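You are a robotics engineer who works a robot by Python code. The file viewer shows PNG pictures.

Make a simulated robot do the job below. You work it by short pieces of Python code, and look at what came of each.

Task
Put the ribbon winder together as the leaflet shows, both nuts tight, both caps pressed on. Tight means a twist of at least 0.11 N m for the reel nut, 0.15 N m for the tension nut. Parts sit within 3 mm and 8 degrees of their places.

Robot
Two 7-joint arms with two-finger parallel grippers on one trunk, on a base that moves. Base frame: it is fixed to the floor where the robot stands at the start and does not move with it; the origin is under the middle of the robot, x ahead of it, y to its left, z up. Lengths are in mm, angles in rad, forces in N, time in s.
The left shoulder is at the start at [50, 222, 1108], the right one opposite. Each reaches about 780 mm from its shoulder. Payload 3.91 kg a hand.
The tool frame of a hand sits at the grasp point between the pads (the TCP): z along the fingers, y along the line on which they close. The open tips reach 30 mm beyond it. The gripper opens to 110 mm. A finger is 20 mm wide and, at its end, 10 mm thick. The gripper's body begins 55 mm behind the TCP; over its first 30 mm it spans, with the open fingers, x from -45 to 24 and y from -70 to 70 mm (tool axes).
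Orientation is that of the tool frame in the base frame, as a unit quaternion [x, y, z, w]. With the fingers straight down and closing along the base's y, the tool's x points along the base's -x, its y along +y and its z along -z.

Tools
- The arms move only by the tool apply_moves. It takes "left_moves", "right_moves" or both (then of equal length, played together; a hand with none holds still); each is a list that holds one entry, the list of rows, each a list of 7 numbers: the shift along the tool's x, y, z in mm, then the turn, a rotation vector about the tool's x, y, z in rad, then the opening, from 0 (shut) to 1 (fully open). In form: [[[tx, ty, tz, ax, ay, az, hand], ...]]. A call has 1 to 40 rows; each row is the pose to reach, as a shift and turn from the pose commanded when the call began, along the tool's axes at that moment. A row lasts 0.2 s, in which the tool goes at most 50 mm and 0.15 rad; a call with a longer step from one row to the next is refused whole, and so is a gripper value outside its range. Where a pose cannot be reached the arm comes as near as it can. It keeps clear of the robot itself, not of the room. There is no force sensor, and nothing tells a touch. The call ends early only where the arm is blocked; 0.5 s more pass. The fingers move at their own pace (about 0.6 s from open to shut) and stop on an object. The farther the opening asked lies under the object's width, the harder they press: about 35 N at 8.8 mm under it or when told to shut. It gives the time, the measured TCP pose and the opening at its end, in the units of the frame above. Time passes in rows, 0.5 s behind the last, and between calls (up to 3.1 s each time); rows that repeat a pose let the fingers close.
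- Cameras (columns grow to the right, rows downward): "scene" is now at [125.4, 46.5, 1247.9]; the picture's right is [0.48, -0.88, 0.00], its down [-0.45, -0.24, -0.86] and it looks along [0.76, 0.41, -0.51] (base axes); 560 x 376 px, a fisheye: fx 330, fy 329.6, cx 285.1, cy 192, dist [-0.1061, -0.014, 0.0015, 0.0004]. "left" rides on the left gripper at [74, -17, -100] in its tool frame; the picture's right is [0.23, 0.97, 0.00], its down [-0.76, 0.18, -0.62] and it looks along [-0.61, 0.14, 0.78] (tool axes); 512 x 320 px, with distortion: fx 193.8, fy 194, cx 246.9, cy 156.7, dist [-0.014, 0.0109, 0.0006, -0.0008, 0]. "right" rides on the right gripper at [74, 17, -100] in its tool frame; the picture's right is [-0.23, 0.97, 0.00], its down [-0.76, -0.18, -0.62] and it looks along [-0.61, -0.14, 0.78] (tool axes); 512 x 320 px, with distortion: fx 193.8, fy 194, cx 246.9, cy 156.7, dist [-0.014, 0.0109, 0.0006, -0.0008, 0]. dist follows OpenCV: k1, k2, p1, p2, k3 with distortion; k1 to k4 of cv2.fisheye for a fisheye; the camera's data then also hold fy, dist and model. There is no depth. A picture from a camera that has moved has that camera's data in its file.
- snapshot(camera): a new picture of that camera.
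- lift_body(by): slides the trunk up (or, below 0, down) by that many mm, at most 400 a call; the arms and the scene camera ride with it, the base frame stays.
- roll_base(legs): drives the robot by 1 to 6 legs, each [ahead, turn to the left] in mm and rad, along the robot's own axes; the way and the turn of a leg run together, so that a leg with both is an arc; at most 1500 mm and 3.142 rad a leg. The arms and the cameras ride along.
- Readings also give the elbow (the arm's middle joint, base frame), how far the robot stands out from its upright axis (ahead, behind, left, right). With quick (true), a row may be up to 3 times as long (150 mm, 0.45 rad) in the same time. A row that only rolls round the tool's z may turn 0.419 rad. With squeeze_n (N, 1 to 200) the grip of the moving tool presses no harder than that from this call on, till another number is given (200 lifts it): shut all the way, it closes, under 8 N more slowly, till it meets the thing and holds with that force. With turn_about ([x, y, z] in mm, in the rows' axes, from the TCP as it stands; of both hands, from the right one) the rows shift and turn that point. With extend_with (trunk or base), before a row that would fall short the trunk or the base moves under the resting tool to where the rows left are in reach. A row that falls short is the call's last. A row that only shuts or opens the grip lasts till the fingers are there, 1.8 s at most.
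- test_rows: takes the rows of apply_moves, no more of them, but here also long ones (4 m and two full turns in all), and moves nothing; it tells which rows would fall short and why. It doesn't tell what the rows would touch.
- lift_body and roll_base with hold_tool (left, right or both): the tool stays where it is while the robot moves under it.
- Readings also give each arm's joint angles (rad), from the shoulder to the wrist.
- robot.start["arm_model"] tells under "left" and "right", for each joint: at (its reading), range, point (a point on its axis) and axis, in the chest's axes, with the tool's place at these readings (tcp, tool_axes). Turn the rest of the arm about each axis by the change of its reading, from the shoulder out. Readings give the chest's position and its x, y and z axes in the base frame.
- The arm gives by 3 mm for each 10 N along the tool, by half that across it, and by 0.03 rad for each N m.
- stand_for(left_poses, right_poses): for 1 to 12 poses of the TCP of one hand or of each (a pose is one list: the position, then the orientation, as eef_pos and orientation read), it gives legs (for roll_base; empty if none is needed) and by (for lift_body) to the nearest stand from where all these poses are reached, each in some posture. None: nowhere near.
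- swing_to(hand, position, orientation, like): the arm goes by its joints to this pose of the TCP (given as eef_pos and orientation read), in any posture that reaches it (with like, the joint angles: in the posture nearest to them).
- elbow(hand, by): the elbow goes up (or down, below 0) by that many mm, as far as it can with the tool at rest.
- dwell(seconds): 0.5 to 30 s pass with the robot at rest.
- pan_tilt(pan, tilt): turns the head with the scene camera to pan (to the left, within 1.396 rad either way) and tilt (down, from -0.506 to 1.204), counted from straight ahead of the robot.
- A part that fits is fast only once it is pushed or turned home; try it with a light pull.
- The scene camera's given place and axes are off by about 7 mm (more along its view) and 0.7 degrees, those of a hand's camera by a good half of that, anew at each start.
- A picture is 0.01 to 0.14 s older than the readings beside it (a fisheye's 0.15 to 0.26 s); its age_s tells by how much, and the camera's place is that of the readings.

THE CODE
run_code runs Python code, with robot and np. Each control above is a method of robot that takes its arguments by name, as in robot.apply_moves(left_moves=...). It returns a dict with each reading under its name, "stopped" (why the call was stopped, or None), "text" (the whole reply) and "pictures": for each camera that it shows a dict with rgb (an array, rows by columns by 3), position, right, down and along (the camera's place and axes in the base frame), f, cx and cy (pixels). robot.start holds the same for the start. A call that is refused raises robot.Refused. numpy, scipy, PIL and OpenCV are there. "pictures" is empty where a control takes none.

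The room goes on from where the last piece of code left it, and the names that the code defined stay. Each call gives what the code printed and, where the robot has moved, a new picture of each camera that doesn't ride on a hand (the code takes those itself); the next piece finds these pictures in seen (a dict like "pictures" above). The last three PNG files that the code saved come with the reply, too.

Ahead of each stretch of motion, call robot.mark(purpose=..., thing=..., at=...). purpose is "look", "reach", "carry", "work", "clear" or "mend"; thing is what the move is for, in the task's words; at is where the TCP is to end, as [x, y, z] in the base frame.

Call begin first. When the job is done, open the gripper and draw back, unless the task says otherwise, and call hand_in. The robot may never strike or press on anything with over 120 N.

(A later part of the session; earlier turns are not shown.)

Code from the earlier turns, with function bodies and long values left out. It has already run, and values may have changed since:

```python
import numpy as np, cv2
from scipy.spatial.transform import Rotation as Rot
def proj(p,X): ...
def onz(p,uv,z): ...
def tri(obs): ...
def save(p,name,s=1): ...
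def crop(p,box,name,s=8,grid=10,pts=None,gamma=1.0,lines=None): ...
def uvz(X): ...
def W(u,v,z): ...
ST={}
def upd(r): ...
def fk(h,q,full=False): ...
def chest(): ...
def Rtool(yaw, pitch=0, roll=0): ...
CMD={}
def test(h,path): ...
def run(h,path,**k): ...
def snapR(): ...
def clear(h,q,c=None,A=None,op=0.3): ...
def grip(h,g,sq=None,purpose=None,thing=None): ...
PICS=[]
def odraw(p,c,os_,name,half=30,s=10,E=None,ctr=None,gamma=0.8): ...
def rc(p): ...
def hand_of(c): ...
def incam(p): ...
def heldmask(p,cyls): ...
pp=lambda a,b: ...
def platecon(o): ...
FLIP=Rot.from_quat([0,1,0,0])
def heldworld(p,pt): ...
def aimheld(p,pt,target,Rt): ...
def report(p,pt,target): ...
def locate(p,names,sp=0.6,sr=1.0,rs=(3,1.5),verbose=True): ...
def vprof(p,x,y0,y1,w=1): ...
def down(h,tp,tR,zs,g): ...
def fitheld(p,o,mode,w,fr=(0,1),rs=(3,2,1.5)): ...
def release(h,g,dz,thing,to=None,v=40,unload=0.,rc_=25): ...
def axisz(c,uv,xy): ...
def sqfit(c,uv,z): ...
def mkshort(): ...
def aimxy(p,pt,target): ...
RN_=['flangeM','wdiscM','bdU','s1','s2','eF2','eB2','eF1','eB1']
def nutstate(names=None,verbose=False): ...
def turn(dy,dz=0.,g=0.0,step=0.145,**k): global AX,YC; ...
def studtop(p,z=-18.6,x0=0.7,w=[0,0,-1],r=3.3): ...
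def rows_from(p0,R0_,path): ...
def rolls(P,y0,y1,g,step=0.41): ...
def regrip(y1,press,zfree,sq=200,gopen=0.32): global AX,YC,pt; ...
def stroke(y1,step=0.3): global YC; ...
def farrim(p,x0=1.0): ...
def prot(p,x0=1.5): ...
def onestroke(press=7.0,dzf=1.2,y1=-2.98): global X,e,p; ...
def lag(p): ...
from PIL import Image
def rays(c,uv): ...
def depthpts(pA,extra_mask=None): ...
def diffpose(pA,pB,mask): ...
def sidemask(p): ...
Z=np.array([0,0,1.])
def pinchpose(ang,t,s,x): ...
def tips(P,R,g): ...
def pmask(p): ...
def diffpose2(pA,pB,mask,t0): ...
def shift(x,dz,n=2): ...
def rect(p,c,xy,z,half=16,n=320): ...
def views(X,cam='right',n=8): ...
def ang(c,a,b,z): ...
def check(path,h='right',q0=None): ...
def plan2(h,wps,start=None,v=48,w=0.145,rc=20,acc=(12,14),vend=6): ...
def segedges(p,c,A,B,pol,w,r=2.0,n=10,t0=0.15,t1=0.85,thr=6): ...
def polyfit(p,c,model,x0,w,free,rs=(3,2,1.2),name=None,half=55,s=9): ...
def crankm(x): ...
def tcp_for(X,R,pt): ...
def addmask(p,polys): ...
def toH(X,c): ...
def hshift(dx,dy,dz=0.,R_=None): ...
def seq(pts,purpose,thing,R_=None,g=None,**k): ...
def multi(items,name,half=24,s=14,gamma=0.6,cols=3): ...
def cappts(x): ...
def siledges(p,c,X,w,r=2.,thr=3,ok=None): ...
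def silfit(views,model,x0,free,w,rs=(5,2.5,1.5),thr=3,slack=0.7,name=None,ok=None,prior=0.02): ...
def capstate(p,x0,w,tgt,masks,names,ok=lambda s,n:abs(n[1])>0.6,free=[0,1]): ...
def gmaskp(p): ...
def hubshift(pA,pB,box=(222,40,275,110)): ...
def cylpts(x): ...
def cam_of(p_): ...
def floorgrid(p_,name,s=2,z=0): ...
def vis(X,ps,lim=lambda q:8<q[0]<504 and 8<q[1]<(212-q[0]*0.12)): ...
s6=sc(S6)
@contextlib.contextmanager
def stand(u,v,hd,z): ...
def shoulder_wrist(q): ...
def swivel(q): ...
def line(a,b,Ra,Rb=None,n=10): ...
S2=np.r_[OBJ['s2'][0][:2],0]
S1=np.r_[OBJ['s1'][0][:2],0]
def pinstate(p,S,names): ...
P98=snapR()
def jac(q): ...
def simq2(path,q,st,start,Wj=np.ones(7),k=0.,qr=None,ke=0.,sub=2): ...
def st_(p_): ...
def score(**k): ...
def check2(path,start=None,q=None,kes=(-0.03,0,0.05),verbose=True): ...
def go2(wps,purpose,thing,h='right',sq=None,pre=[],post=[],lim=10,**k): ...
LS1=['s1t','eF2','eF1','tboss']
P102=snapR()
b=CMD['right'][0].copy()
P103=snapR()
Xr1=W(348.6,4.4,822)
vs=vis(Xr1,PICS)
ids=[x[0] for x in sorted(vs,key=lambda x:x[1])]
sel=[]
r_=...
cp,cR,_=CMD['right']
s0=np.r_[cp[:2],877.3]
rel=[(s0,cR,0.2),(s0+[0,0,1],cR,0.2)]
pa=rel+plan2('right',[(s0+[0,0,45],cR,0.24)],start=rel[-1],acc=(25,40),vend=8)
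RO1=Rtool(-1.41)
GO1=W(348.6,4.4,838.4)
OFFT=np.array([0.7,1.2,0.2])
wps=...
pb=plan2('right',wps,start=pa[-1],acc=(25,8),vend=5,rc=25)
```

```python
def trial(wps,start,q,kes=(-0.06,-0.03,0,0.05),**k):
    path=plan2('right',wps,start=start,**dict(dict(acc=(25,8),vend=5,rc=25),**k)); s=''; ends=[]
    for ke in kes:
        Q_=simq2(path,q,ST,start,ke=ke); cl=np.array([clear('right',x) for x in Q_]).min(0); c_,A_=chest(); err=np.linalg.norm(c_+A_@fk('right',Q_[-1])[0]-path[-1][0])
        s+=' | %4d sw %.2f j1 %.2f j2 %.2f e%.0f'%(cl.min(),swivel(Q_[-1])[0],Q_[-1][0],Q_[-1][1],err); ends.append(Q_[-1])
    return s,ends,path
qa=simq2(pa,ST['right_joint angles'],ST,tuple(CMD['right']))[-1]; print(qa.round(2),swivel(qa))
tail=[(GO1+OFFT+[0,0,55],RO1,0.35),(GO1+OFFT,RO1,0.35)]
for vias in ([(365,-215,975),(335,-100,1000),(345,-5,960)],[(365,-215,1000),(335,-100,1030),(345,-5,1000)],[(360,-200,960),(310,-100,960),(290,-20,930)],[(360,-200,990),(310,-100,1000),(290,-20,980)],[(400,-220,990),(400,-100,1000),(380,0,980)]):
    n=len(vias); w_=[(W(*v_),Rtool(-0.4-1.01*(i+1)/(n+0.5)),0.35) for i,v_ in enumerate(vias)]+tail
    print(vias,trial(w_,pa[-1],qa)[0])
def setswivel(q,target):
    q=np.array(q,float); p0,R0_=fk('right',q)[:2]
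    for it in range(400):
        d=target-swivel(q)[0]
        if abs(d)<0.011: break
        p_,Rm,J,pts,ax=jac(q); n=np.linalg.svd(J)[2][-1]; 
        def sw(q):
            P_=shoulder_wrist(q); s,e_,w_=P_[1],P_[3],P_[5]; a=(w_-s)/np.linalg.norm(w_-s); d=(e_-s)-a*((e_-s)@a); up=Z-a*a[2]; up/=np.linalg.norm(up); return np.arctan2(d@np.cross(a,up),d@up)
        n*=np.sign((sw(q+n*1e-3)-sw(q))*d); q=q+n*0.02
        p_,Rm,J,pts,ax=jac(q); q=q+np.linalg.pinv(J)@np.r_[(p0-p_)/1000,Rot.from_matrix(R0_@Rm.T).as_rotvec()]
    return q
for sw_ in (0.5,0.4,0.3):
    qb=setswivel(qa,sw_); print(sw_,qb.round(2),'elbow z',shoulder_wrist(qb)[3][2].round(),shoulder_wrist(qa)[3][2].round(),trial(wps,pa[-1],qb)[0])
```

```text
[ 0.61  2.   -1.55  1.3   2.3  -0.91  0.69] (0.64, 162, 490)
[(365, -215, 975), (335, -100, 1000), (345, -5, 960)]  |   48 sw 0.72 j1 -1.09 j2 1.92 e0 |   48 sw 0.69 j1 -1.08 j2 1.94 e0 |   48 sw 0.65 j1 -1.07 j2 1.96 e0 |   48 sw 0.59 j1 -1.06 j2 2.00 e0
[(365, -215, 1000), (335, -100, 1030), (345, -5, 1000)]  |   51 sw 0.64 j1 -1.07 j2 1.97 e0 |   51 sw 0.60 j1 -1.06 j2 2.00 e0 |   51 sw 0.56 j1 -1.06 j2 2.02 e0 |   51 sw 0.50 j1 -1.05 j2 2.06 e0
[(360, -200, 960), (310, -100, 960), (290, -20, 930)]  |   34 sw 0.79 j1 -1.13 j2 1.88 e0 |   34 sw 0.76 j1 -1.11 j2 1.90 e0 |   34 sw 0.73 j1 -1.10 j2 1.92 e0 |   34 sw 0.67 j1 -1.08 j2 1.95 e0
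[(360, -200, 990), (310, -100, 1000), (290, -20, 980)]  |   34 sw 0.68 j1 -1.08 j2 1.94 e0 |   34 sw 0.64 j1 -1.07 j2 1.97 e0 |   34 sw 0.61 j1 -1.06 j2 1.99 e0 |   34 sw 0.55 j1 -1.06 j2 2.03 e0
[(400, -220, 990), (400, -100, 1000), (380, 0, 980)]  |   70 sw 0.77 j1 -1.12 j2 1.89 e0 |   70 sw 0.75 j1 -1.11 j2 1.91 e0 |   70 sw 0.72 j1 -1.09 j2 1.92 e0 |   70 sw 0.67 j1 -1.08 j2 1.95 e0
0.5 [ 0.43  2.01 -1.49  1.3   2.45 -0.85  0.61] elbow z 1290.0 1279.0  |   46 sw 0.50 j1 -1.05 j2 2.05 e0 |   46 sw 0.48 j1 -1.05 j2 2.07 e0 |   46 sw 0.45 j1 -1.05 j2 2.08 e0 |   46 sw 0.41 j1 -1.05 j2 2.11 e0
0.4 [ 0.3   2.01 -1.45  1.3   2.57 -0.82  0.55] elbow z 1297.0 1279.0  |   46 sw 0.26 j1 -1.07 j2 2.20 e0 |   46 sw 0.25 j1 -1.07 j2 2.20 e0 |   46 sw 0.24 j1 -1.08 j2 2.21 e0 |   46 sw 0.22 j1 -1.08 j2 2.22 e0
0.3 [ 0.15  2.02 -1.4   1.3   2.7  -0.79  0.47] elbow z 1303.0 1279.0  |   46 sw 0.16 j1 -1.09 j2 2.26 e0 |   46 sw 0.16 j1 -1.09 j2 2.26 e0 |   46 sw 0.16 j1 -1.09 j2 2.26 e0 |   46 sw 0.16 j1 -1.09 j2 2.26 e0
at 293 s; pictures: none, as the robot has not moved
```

```python
robot.mark(purpose='clear',thing='second steel pin',at=[float(x) for x in pa[-1][0]]); run('right',pa)
P104=snapR()
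GO1=W(348.9,4.9,838.5); tail=[(GO1+OFFT+[0,0,55],RO1,0.35),(GO1+OFFT,RO1,0.35)]
vias=[(372,-220,985),(350,-100,1015),(348,0,975)]
wps=[(W(*v_),Rtool(-0.4-1.01*(i+1)/3.5),0.35) for i,v_ in enumerate(vias)]+tail
go2(wps,'reach','white roller',acc=(25,8),vend=5,rc=40,lim=30)
P105=snapR(); save(P104,'a.png',3); save(P105,'b.png',3)
```

```text
right 4 rows t 294.6 uvz [ 398.61 -270.64  922.8 ] err [-0.62 -1.14  0.5 ] rot [ 1.89 -2.11 -3.11] w 26.2 j [ 0.61  2.01 -1.56  1.32  2.3  -0.9   0.69]
right 13 rows t 297.5 uvz [349.48   4.83 838.1 ] err [-0.13 -1.1  -0.6 ] rot [-1.06 -1.69  4.56] w 38.7 j [-1.05  2.    0.09  1.32  2.23 -0.72  2.36]
   predicted clearance [106.  84.  88.  58.] now [113.  91. 185. 170.] (0.59, 164, 487)
at 298 s; pictures: scene, a.png, b.png
```

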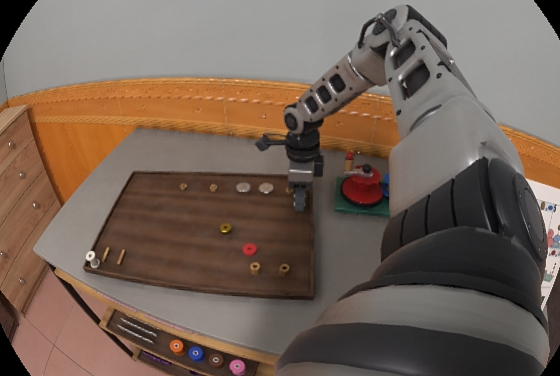

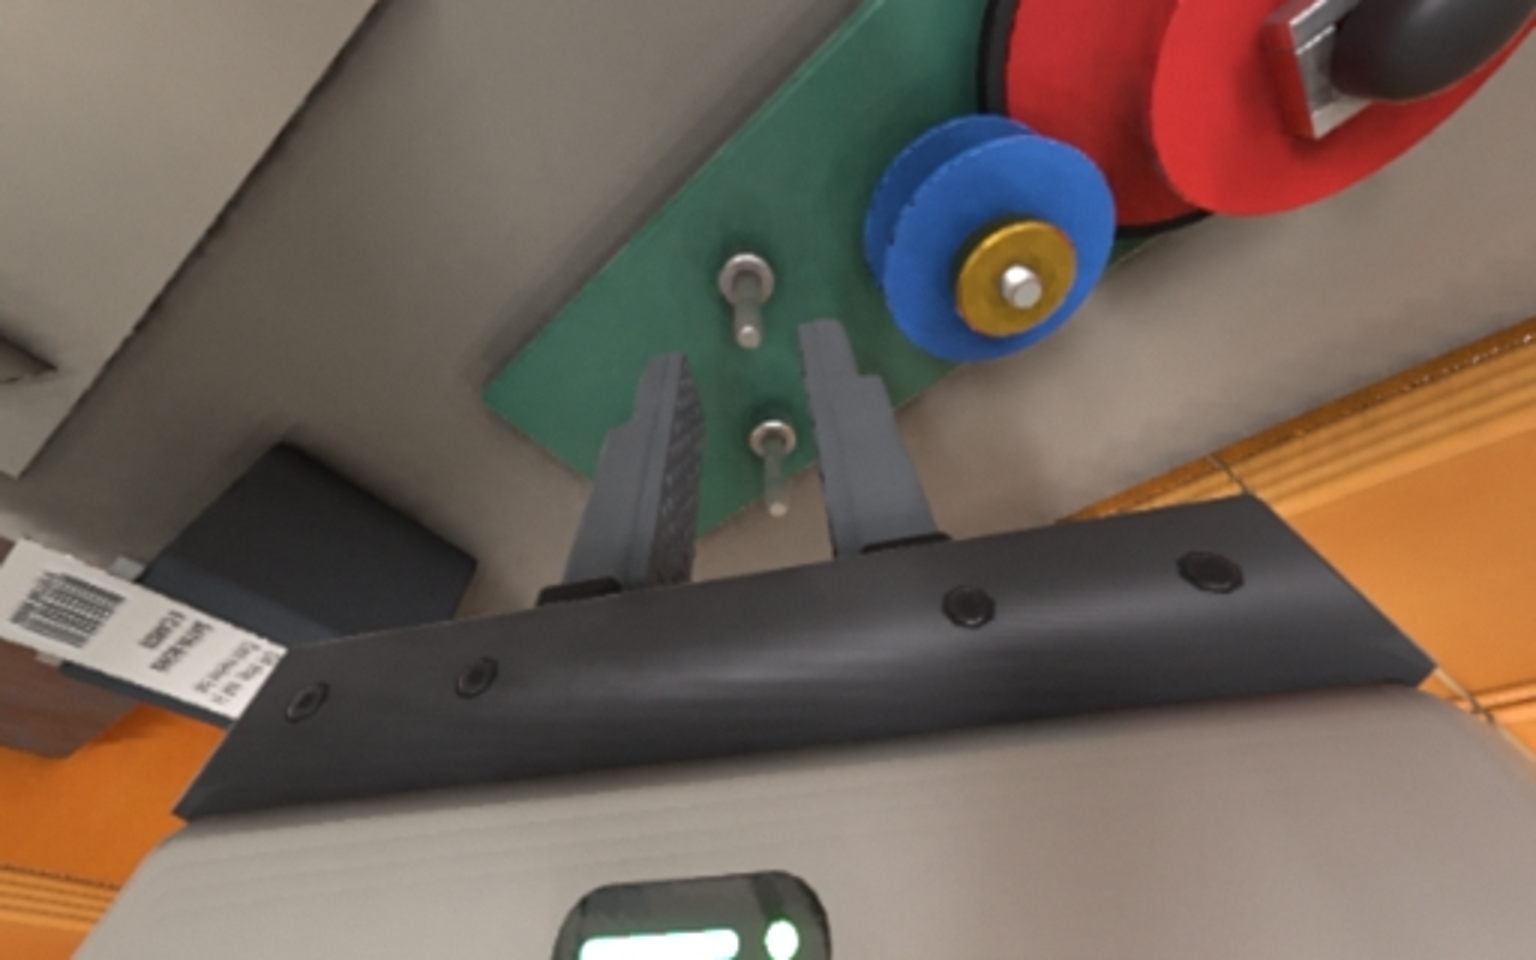

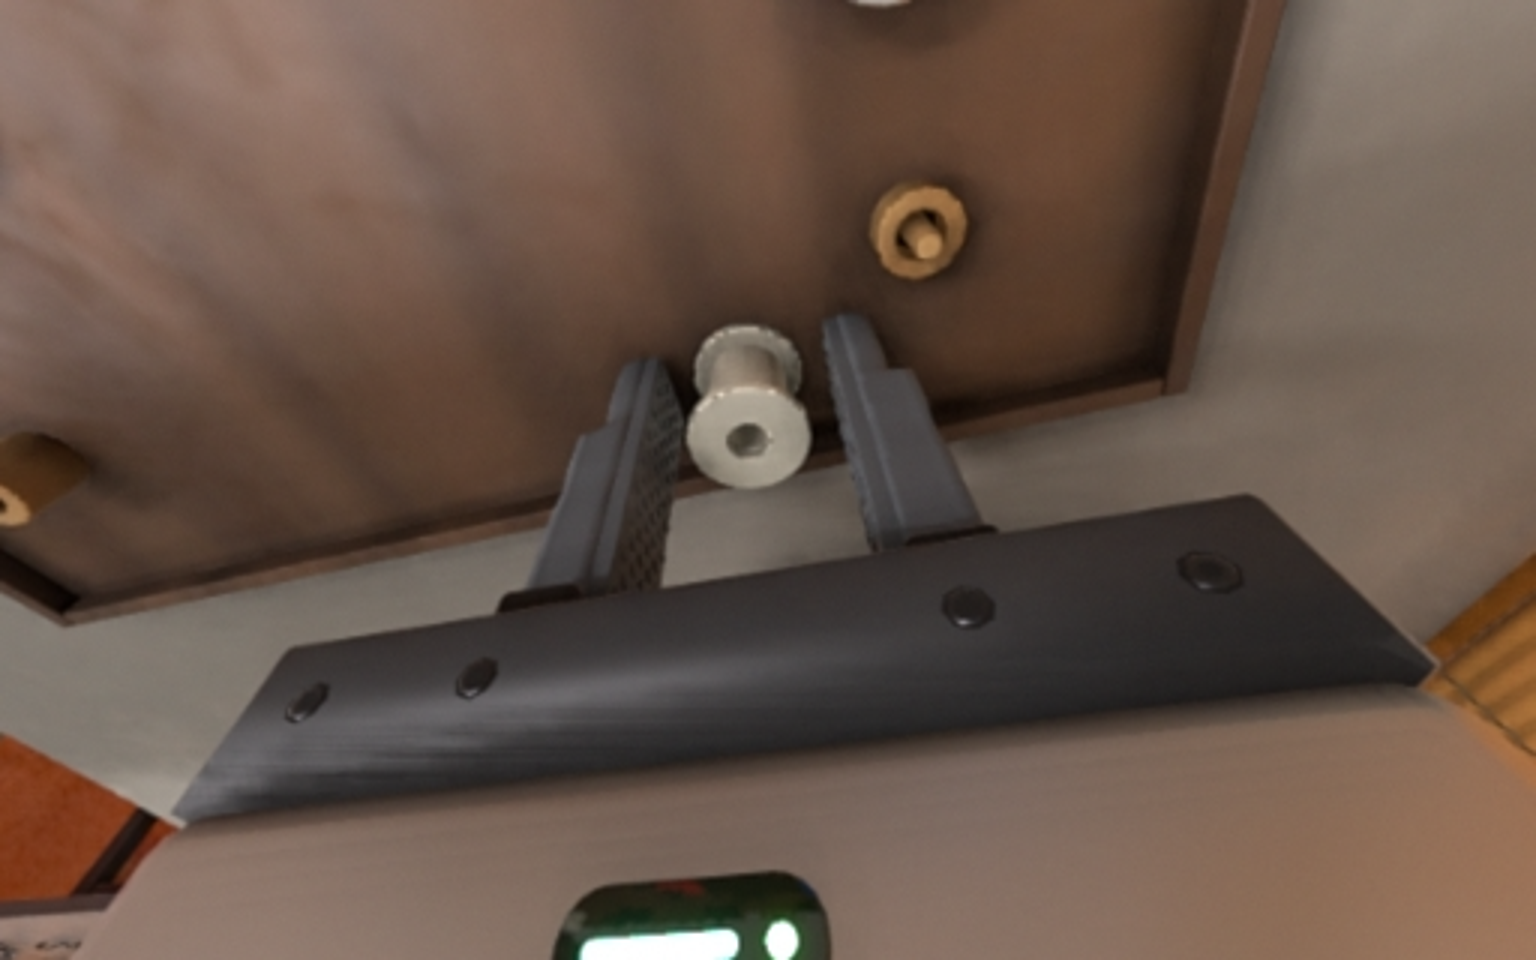

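```python
WH=[-.2,-.4,-.4]
def rollerfit(p,xt,xb,c=None,name='a.png',free_t=[0,1],free_b=[0,1],okx=1.1):
    c=c or incam(p)
    t,n1,e1,_=silfit([(p,c)],cylpts,xt,free_t,WH,rs=(3,1.5),slack=0,name=name,ok=lambda s,n:n[1]>-0.35 and n[0]<okx)
    b_,n2,e2,_=silfit([(p,c)],cylpts,xb,free_b,WH,rs=(3,1.5),slack=0,name='c.png',ok=lambda s,n:n[1]<-0.2 and n[0]<okx)
    print('top',t,n1,e1,'| bottom',b_,n2,e2); return t,b_
zf=807.6-838.2
xt,xb_=rollerfit(P105,[0,0,13,zf+27.2,2],[0,0,13,zf,2],free_t=[0,1,2],free_b=[0,1,2])
o,E=fitheld(P105,np.r_[xt[:2],4.5,zf+29.2,0],'top',[.33,.33,.33],fr=(0,1,2),rs=(2,1))
grip('right',0.0,200,'reach','white roller')
P106=snapR()
xt2,xb2=rollerfit(P106,xt,xb_,okx=0.6,name='b.png')
o2,E=fitheld(P106,o,'top',[.33,.33,.33],fr=(0,1),rs=(2,1))
```

```text
top [-0.09 -0.2  12.83 -3.4   2.  ] [25] 0.13 | bottom [  1.3   -0.6   13.71 -30.6    2.  ] [17] 0.24
top [-0.1  -0.48  4.36 -1.4   0.  ] 51 0.14
right 1 rows t 298.1 uvz [349.71   4.56 838.4 ] err [ 0.17 -1.3  -0.3 ] rot [ 0.63 -2.76  4.56] w 24.7 j [-1.05  2.    0.08  1.32  2.22 -0.72  2.36]
top [-0.2   0.1  12.83 -3.4   2.  ] [12] 0.28 | bottom [  1.31  -0.5   13.71 -30.6    2.  ] [13] 0.28
top [-0.12 -0.21  4.36 -1.4   0.  ] 48 0.16
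at 298 s; pictures: scene, a.png, b.png, c.png
```

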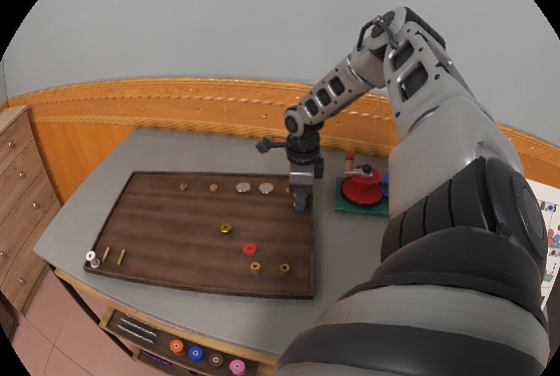

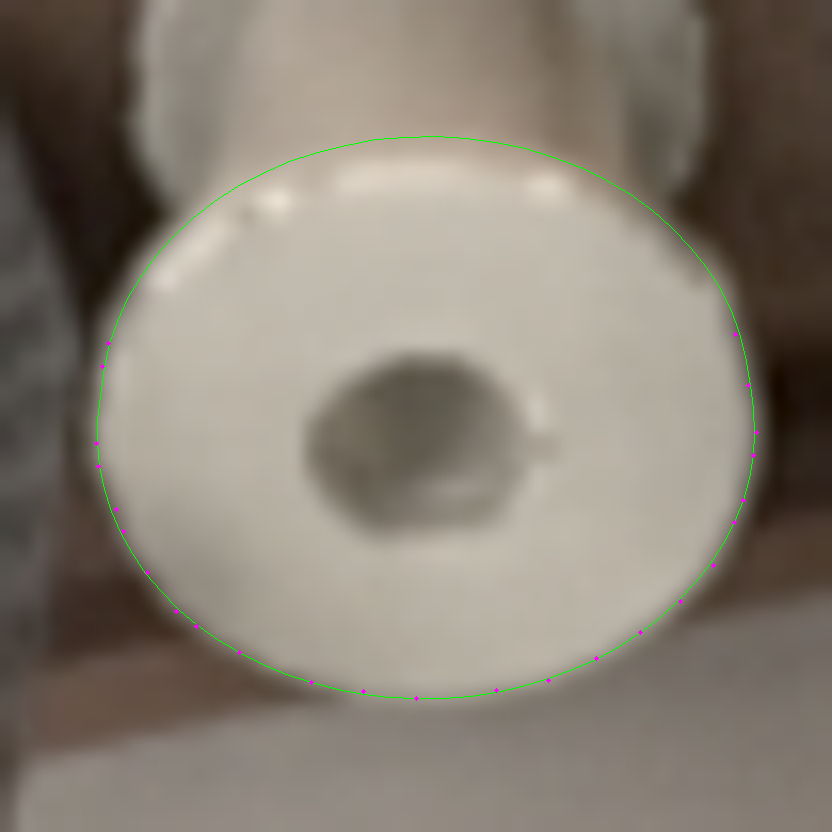

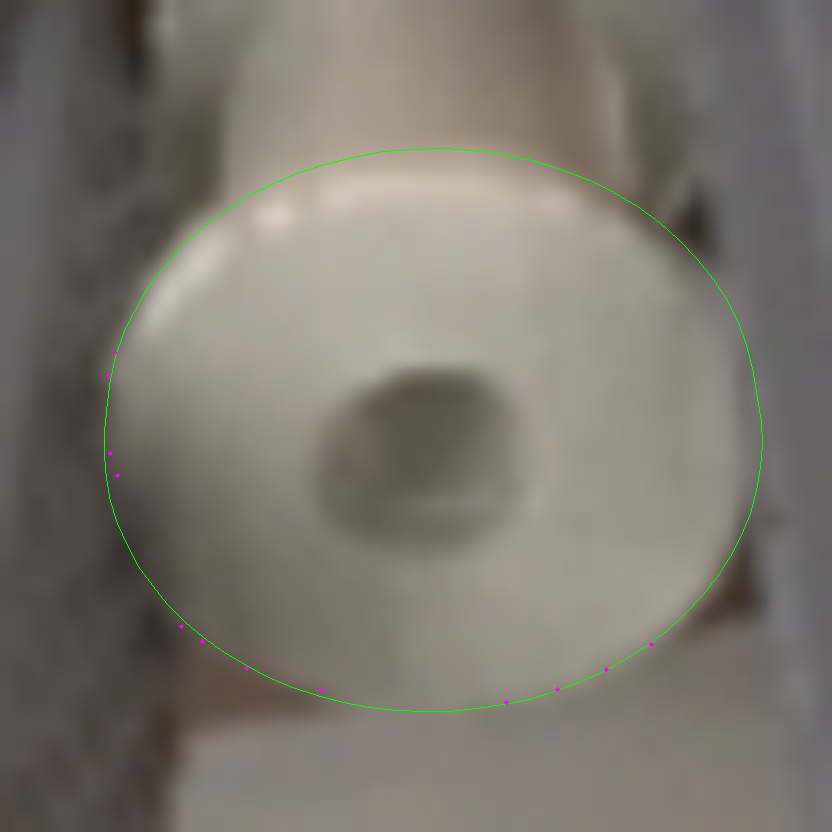

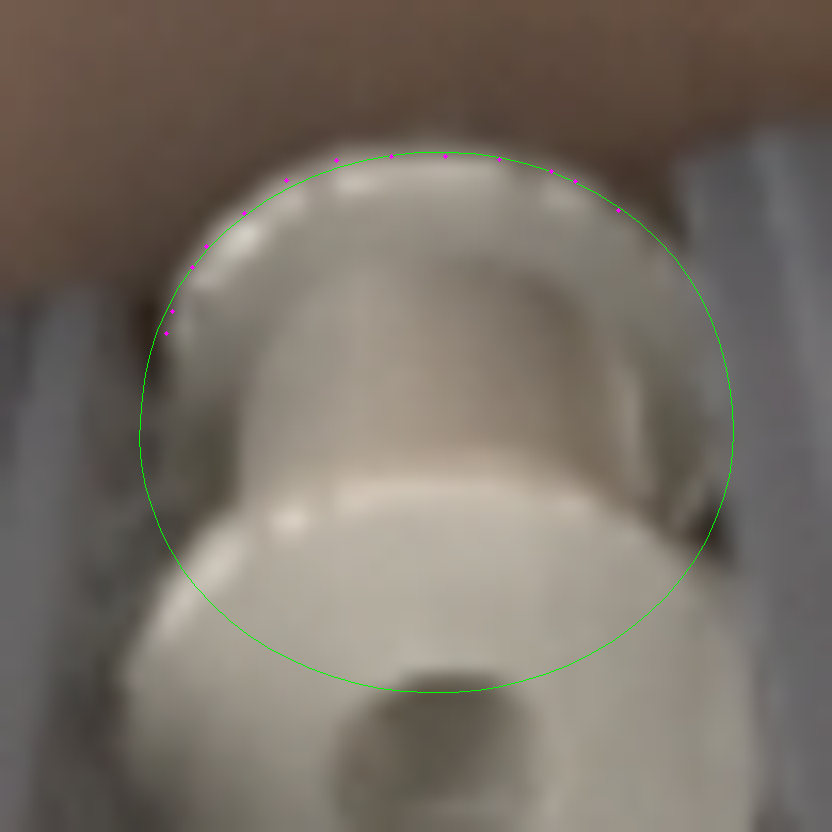

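```python
heldmask(P104,[np.array([1,0,4.6,-51,45.])]); heldmask(P98,[np.array([0,0,4.6,-51,45.])])
c104=locate(P104,['s1t','eF2','eF1','bdU'],sp=0.8); c98=locate(P98,['s1t','s2t','eF2','eB2','tboss'],sp=0.8)
outs=[]
for p_,c_,X in [(P104,c104,S1),(P104,c104,S2),(P98,c98,S2)]:
    odraw(p_,c_,[np.r_[X[:2],2.6,870.8,0],np.r_[X[:2],4,868.4,0],np.r_[X[:2],9,829.6,0]],'/tmp/t.png',half=14,s=18,gamma=0.8); outs.append(np.array(Image.open('/tmp/t.png').convert('RGB')))
Image.fromarray(np.hstack(outs)).save('a.png')
print([proj(c_,np.r_[X[:2],870.8][None]) for p_,c_,X in [(P104,c104,S1),(P104,c104,S2),(P98,c98,S2)]])
```

```text
located [-1.24  0.27 -0.02 -0.09  0.16  0.29] [('s1t', 33, -0.11), ('eF2', 51, 0.15), ('bdU', 43, -0.02)]
located [-1.49  0.73 -0.36  0.49  0.11 -1.09] [('s1t', 32, 0.17), ('s2t', 29, -0.11), ('eF2', 24, -0.21), ('eB2', 43, 0.02), ('tboss', 27, -0.21)]
[array([[248.84, 112.28]]), array([[258.85, 169.78]]), array([[248.24, 111.86]])]
at 298 s; pictures: t.png, a.png
```

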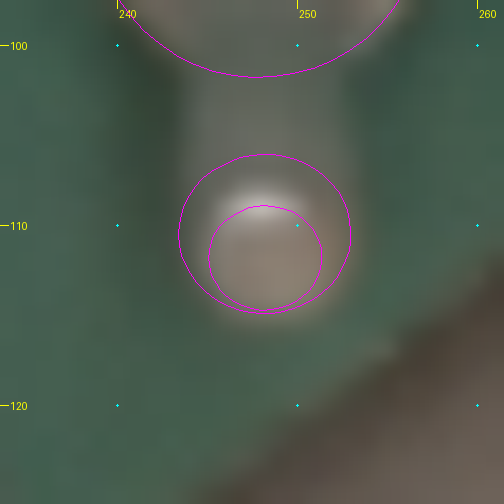

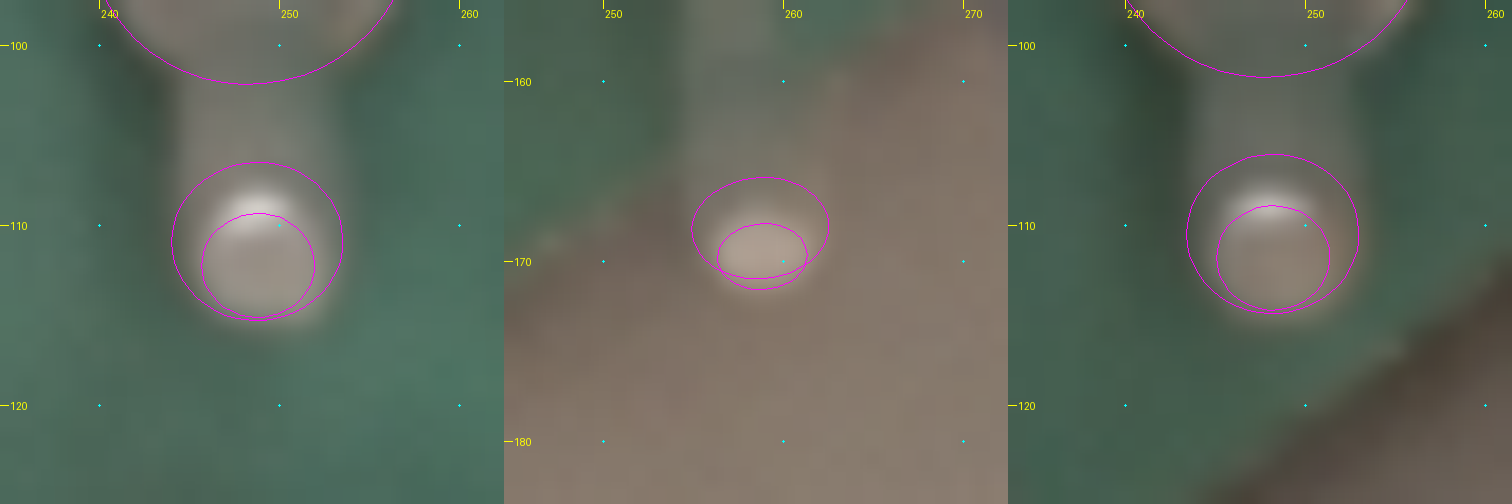

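```python
ptro=np.array([0.2,-0.25,-30.6]); OFFS=np.array([1.3,1.3,0.3])
Pq=tcp_for(S1+[0,0,876],RO1,ptro)+OFFS; cp=CMD['right'][0]
wps=[(cp+[0,0,50],RO1,0),(W(348,-5,970),RO1,0),(W(350,-100,1010),RO1,0),(W(380,-235,980),RO1,0),(Pq+[0,0,30],RO1,0),(Pq,RO1,0)]
print(trial(wps,tuple(CMD['right']),ST['right_joint angles'],acc=(14,8),rc=40)[0])
go2(wps,'carry','white roller',acc=(14,8),vend=5,rc=40,lim=30)
P107=snapR(); save(P107,'b.png',3)
ROM=[np.array([0.2,-0.2,14,-1.4,29.2])]
def rollstate(p,S,names,ztop=870.8,masks=None,fit=True):
    if fit: rollerfit(p,xt2,xb2,okx=0.6,name='a.png')
    heldmask(p,masks or ROM); c=locate(p,names,sp=0.8); hp,hR=hand_of(c); print(uvz(hp),'cmd-act',p['cmd'][0]-hp,'pin top in hand',toH(S+[0,0,ztop],c),'roller bottom %.1f'%(hp[2]-30.6),'rot',(hR*p['cmd'][1].inv()).as_rotvec()*1000); return hp,c
LS2=['s1t','eF2','eB2','tboss','bdU']
hp,c=rollstate(P107,S1,LS2)
```

```text
|   59 sw 0.56 j1 0.54 j2 1.97 e0 |   59 sw 0.54 j1 0.51 j2 1.97 e0 |   59 sw 0.53 j1 0.48 j2 1.97 e0 |   59 sw 0.50 j1 0.44 j2 1.98 e0
right 14 rows t 301.4 uvz [ 400.29 -270.94  905.5 ] err [-0.11 -1.13 -1.4 ] rot [ 0.63 -2.76  4.56] w 24.7 j [ 0.47  1.98 -1.53  1.29  2.43 -0.83  1.62]
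   predicted clearance [118.  77.  89.  59.] now [156.  76. 116.  92.] (0.51, 160, 492)
top [ 0.1   0.27 12.83 -3.4   2.  ] [12] 0.41 | bottom [  0.92  -0.11  13.71 -30.6    2.  ] [13] 0.2
located [-0.76 -0.35  0.3   0.17 -0.39  0.01] [('s1t', 36, -0.2), ('eF2', 29, -0.23), ('eB2', 47, 0.16), ('bdU', 15, 0.12)]
[ 400.09 -270.82  905.99] cmd-act [0.34 1.07 0.91] pin top in hand [ -0.05  -1.35 -35.19] roller bottom 875.4 rot [ 0.97 -4.03  4.35]
at 301 s; pictures: scene, b.png, a.png, c.png
```

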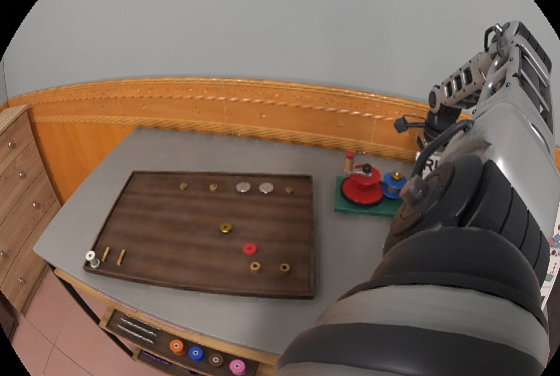

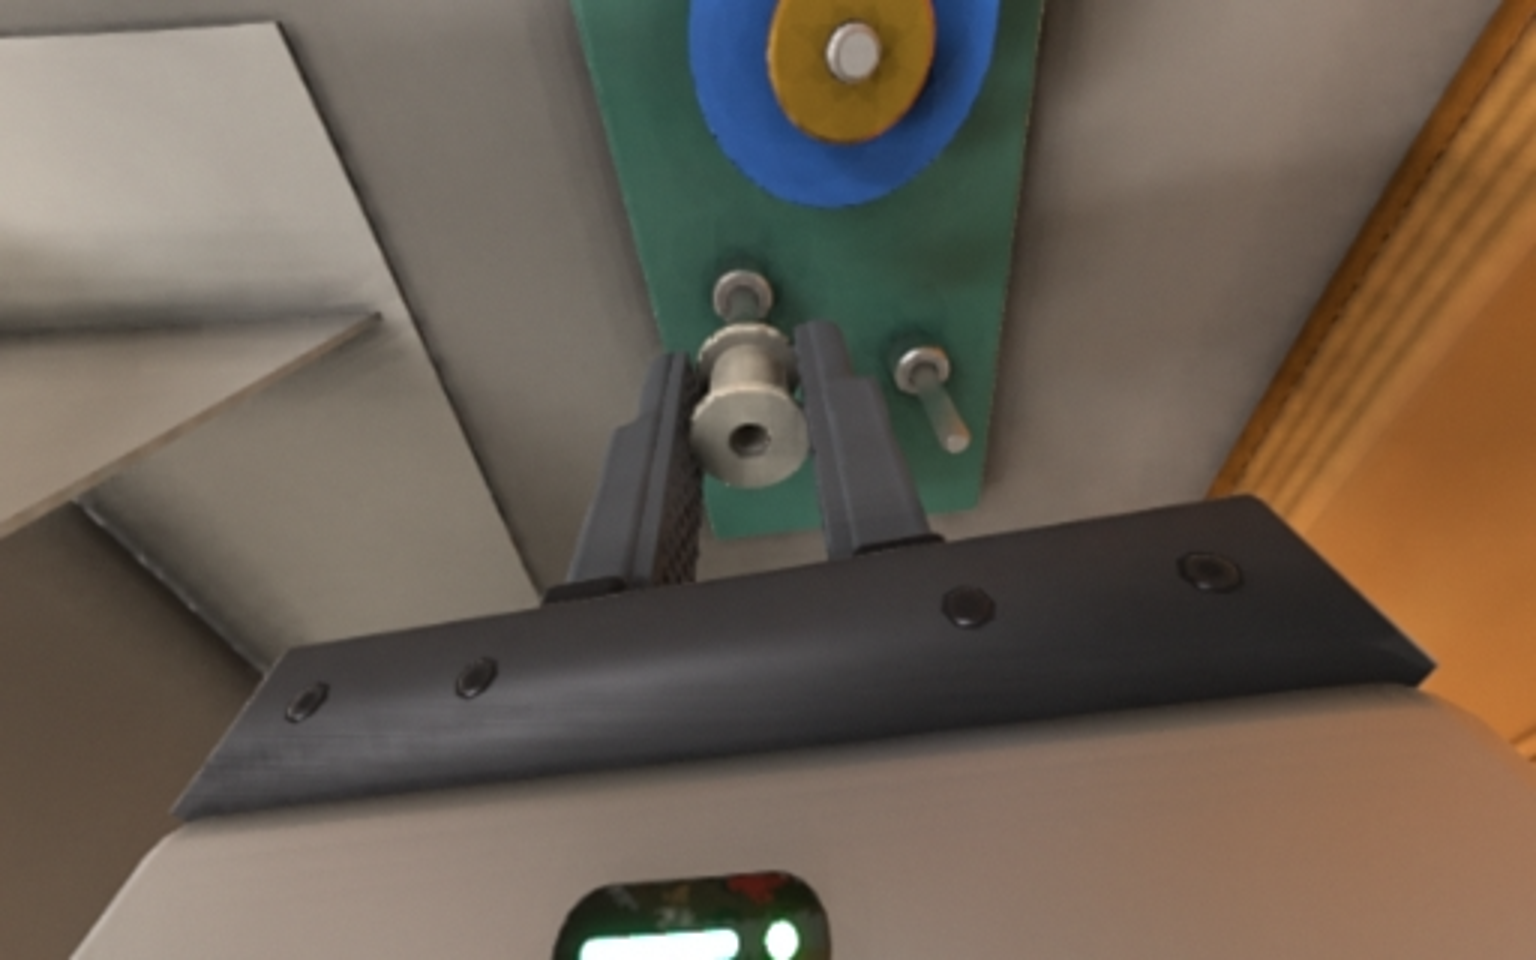

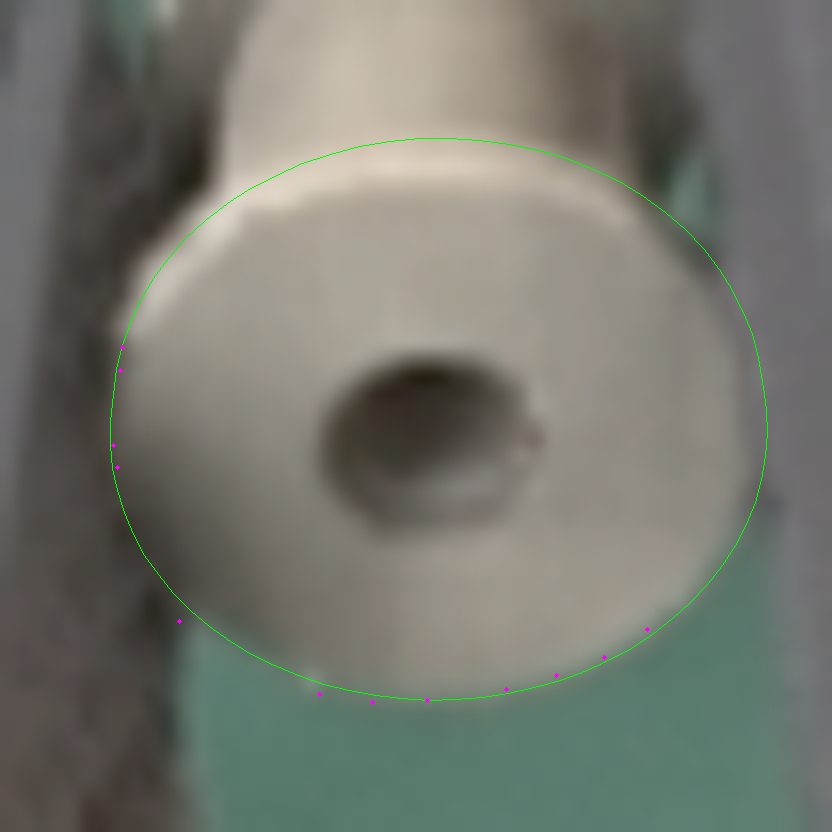

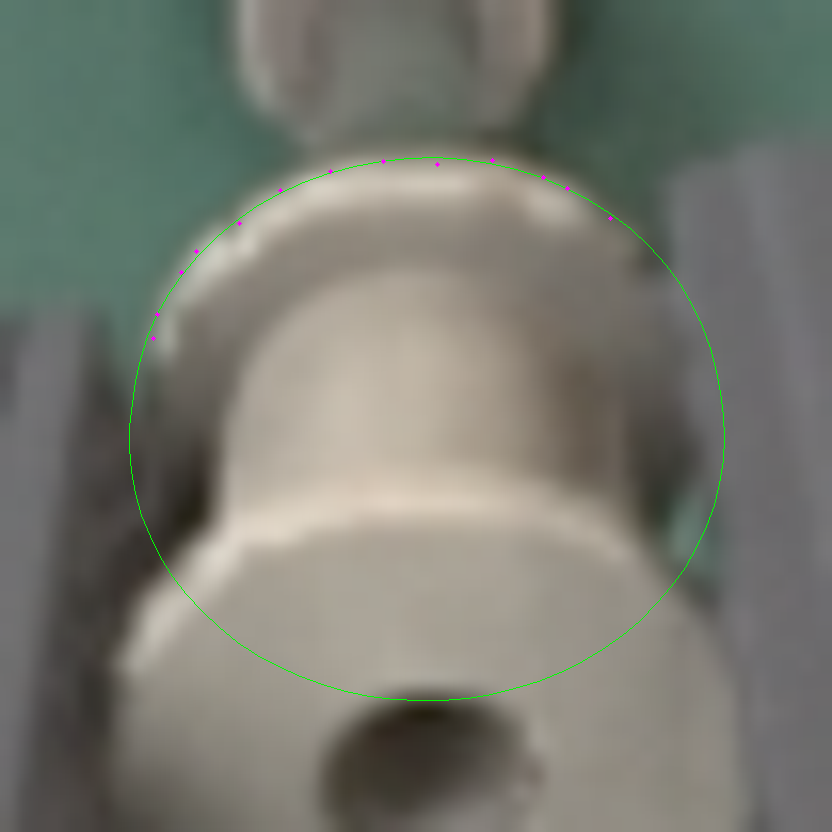

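```python
b=CMD['right'][0]+hshift(-0.1,-1.3)
seq([b-[0,0,1],b-[0,0,4.5],b-[0,0,9]],'carry','white roller')
P108=snapR(); hp,c=rollstate(P108,S1,LS2,fit=False); crop(P108,(215,85,285,170),'a.png',s=11,gamma=0.8)
```

```text
right 3 rows t 302.3 uvz [ 398.78 -271.11  897.1 ] err [-0.3  -1.25 -0.8 ] rot [ 0.63 -2.76  4.56] w 24.7 j [ 0.47  1.96 -1.55  1.29  2.43 -0.81  1.62]
located [-0.32 -0.09  0.41  0.14 -0.56  0.15] [('s1t', 29, -0.19), ('eF2', 29, -0.2), ('eB2', 46, 0.28), ('bdU', 15, 0.05)]
[ 398.92 -270.56  897.19] cmd-act [0.33 0.68 0.71] pin top in hand [  0.43  -0.16 -26.39] roller bottom 866.6 rot [ 1.   -2.24  4.39]
at 302 s; pictures: scene, a.png
```

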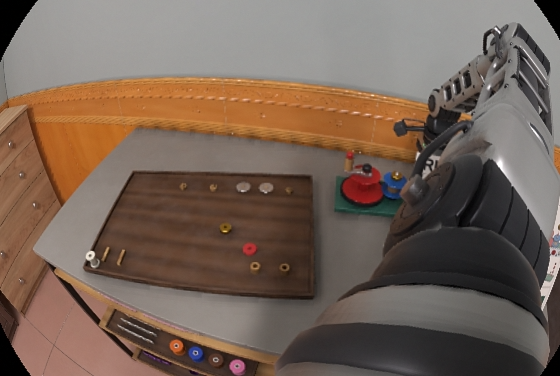

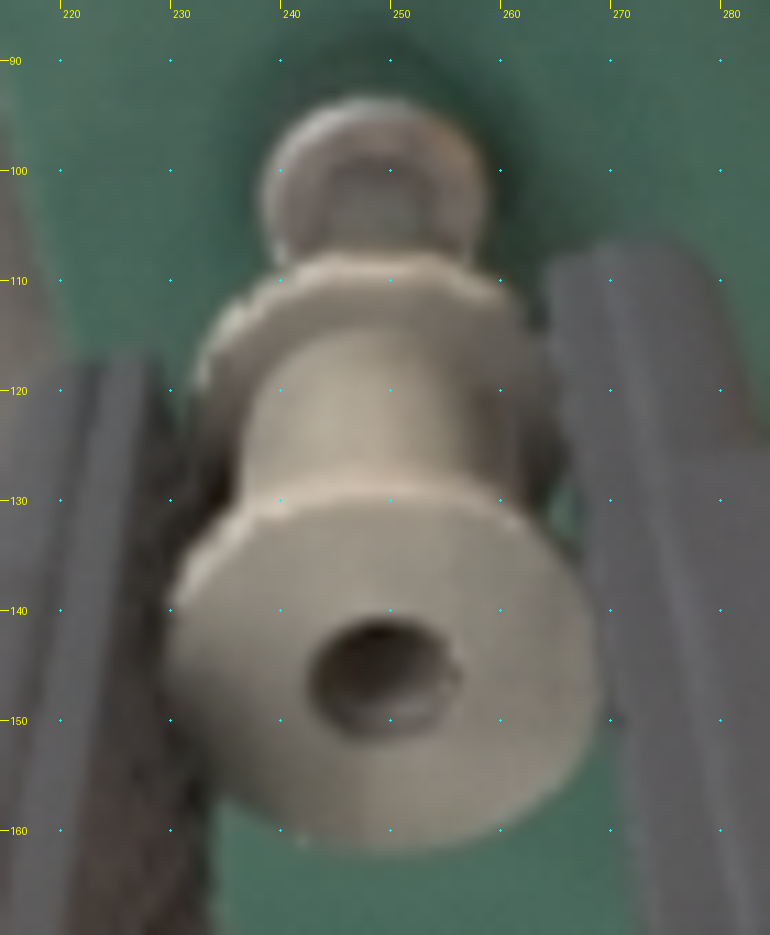

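```python
b=CMD['right'][0].copy()
go2([(b-[0,0,38.5],RO1,0)],'carry','white roller',acc=(8,5),vend=4)
P109=snapR(); hp,c=rollstate(P109,S1,['s2t','eF2','eB2','bdU'],fit=False); save(P109,'a.png',3)
```

```text
right 4 rows t 303.4 uvz [ 398.36 -271.82  861.9 ] err [-0.5  -2.05  2.5 ] rot [ 2.33 -3.82  4.56] w 24.7 j [ 0.49  1.87 -1.61  1.23  2.46 -0.75  1.6 ]
   predicted clearance [123.  50. 116.  82.] now [126.  51. 116.  82.] (0.47, 152, 501)
located [-0.68  0.05 -0.59  0.1  -0.66 -0.4 ] [('s2t', 51, -0.15), ('eF2', 21, -0.34), ('eB2', 34, 0.22), ('bdU', 15, -0.11)]
[ 398.54 -270.69  862.15] cmd-act [ 0.65  0.92 -2.75] pin top in hand [0.37 0.34 8.65] roller bottom 831.5 rot [ 1.7  -4.51  4.08]
at 303 s; pictures: scene, a.png
```

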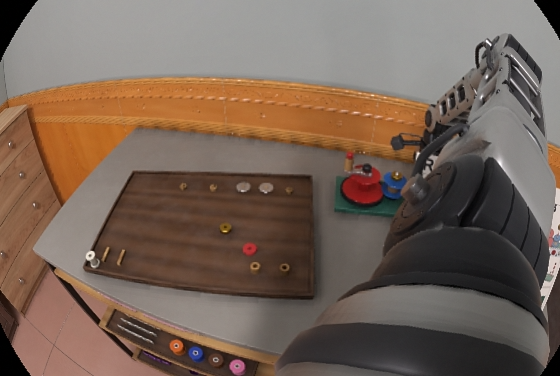

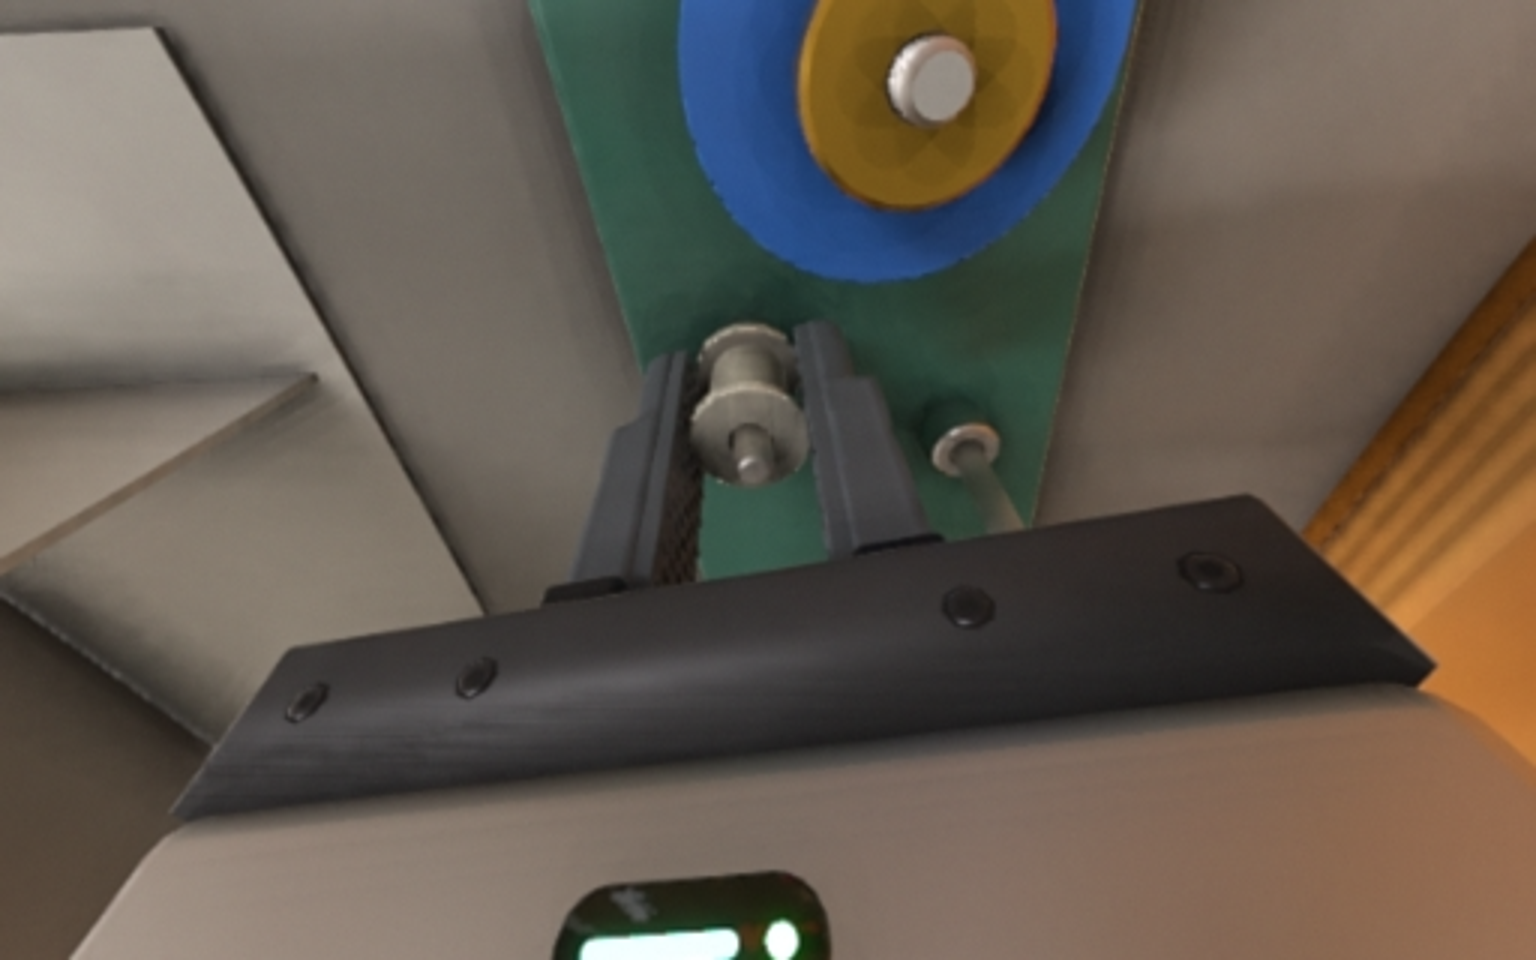

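```python
cp,cR,_=CMD['right']; s0=np.r_[cp[:2],862.6]
rel=[(s0,cR,0.33),(s0+[0,0,0.5],cR,0.33)]
pa=rel+plan2('right',[(s0+[0,0,62],cR,0.33)],start=rel[-1],acc=(25,40),vend=8)
qa=simq2(pa,ST['right_joint angles'],ST,tuple(CMD['right']))[-1]; print(qa.round(2),swivel(qa))
PIT=0.2; YO2=1.37; RO2=Rtool(YO2,PIT); X2=W(45.2,397.5,0)
def hp_for(X,R,pt): return np.array(X)-(R*FLIP.inv()).apply(pt)
GO2=hp_for(X2+[0,0,835.7],RO2,[0,0,-15]); print(uvz(GO2),RO2.apply([0,0,1]))
def arcwps(vias,y0,y1,p1,tail,g=0.36):
    L=np.r_[0,np.cumsum(np.linalg.norm(np.diff(np.array([uvz(pa[-1][0])]+[list(v_) for v_ in vias]),axis=0),axis=1))]; fr=L[1:]/L[-1]
    return [(W(*v_),Rtool(y0+(y1-y0)*f_,p1*max(0,2*f_-1)),g) for v_,f_ in zip(vias,fr)]+tail
tail=[(GO2+[0,0,30],RO2,0.36)]
for sw_ in (None,0.8,1.0):
    qb=qa if sw_ is None else setswivel(qa,sw_); print('swivel',swivel(qb),clear('right',qb),'elbow z',shoulder_wrist(qb)[3][2].round())
    for vias in ([(450,-220,975),(465,-70,975),(425,90,975),(320,225,960),(180,335,930),(60,385,905)],
                 [(420,-220,975),(430,-70,975),(390,90,975),(290,225,960),(170,325,930),(60,385,905)],
                 [(470,-260,965),(480,-170,965),(470,-50,965),(425,90,965),(320,225,960),(180,335,930),(60,385,905)],
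                 [(365,-215,935),(345,-100,925),(370,40,960),(300,200,960),(170,325,930),(60,385,905)]):
        print('   ',vias[:2],trial(arcwps(vias,-1.41,YO2,PIT,tail),pa[-1],qb,kes=(-0.04,0,0.05),rc=50)[0])
```

```text
[ 0.47  2.02 -1.5   1.31  2.42 -0.87  1.64] (0.54, 163, 488)
[ 44.61 394.58 850.4 ] [-0.02  0.2  -0.98]
swivel (0.54, 163, 488) [167.  87. 116.  93.] elbow z 1290.0
    [(450, -220, 975), (465, -70, 975)]  |    5 sw 2.28 j1 1.11 j2 0.18 e0 |    4 sw 2.24 j1 1.12 j2 0.18 e0 |    3 sw 2.20 j1 1.13 j2 0.19 e0
    [(420, -220, 975), (430, -70, 975)]  |   -5 sw 2.28 j1 1.11 j2 0.18 e0 |   -7 sw 2.24 j1 1.12 j2 0.18 e0 |   -8 sw 2.20 j1 1.13 j2 0.19 e0
    [(470, -260, 965), (480, -170, 965)]  |   11 sw 2.20 j1 1.13 j2 0.19 e0 |   11 sw 2.16 j1 1.14 j2 0.20 e0 |   11 sw 2.12 j1 1.16 j2 0.21 e0
    [(365, -215, 935), (345, -100, 925)]  |  -13 sw 2.25 j1 1.11 j2 0.18 e0 |  -15 sw 2.22 j1 1.12 j2 0.19 e0 |  -17 sw 2.18 j1 1.13 j2 0.20 e0
swivel (0.79, 163, 488) [147.  78. 116.  93.] elbow z 1265.0
    [(450, -220, 975), (465, -70, 975)]  |   29 sw 2.02 j1 1.19 j2 0.23 e0 |   28 sw 1.98 j1 1.20 j2 0.23 e0 |   27 sw 1.94 j1 1.22 j2 0.24 e0
    [(420, -220, 975), (430, -70, 975)]  |   22 sw 2.03 j1 1.18 j2 0.22 e0 |   21 sw 2.00 j1 1.19 j2 0.23 e0 |   20 sw 1.96 j1 1.21 j2 0.24 e0
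    [(470, -260, 965), (480, -170, 965)]  |   30 sw 1.95 j1 1.21 j2 0.24 e0 |   30 sw 1.92 j1 1.22 j2 0.24 e0 |   29 sw 1.87 j1 1.24 j2 0.25 e0
    [(365, -215, 935), (345, -100, 925)]  |   19 sw 1.99 j1 1.20 j2 0.23 e0 |   17 sw 1.97 j1 1.21 j2 0.23 e0 |   15 sw 1.93 j1 1.22 j2 0.24 e0
swivel (0.99, 163, 488) [128.  66. 116.  93.] elbow z 1240.0
    [(450, -220, 975), (465, -70, 975)]  |   42 sw 1.83 j1 1.26 j2 0.25 e0 |   41 sw 1.79 j1 1.27 j2 0.25 e0 |   40 sw 1.75 j1 1.29 j2 0.26 e0
    [(420, -220, 975), (430, -70, 975)]  |   38 sw 1.85 j1 1.25 j2 0.25 e0 |   37 sw 1.82 j1 1.26 j2 0.25 e0 |   36 sw 1.78 j1 1.28 j2 0.25 e0
    [(470, -260, 965), (480, -170, 965)]  |   42 sw 1.77 j1 1.28 j2 0.25 e0 |   42 sw 1.74 j1 1.29 j2 0.26 e0 |   41 sw 1.69 j1 1.31 j2 0.26 e0
    [(365, -215, 935), (345, -100, 925)]  |   37 sw 1.80 j1 1.27 j2 0.25 e0 |   36 sw 1.78 j1 1.28 j2 0.25 e0 |   34 sw 1.74 j1 1.29 j2 0.26 e0
at 303 s; pictures: none, as the robot has not moved
```

```python
robot.mark(purpose='clear',thing='white roller',at=[float(x) for x in pa[-1][0]]); run('right',pa)
P110=snapR(); save(P110,'a.png',3)
heldmask(P110,[np.array([0.2,-0.2,14,-65,29.2])]); c=locate(P110,['s2t','eF2','eB2','bdU'],sp=0.8)
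x,n_,e_,_=silfit([(P110,c)],cylpts,[S1[0],S1[1],12.85,856.8,2],[3],WH,rs=(3,1.5),slack=0,name='b.png',ok=lambda s,n:n[1]>-0.35); print('top flange underside',x,n_,e_)
robot.mark(purpose='reach',thing='second white roller',at=[float(x) for x in GO2])
r=robot.elbow(hand='right',by=-50); upd(r); q=ST['right_joint angles']; print(r['stopped'],q,swivel(q),clear('right',q),uvz(np.array(ST['right_eef_pos'])),uvz(CMD['right'][0]))
```

```text
right 5 rows t 304.9 uvz [ 397.55 -272.1   922.9 ] err [-1.2  -2.55 -1.7 ] rot [ 0.63 -2.76  4.56] w 36.7 j [ 0.47  2.02 -1.51  1.32  2.42 -0.86  1.64]
located [ 0.64  0.6   0.23 -0.09 -0.58  0.1 ] [('s2t', 32, -0.34), ('eF2', 49, -0.19), ('eB2', 41, 0.14), ('bdU', 15, -0.29)]
top flange underside [915.88 162.84  12.85 858.16   2.  ] [25] 0.21
None [1.082, 2.032, -1.702, 1.318, 1.957, -1.087, 1.827] (0.98, 163, 487) [129.  65. 114.  91.] [ 397.7  -271.94  922.7 ] [ 399.43 -270.    924.6 ]
at 307 s; pictures: scene, a.png, b.png
```

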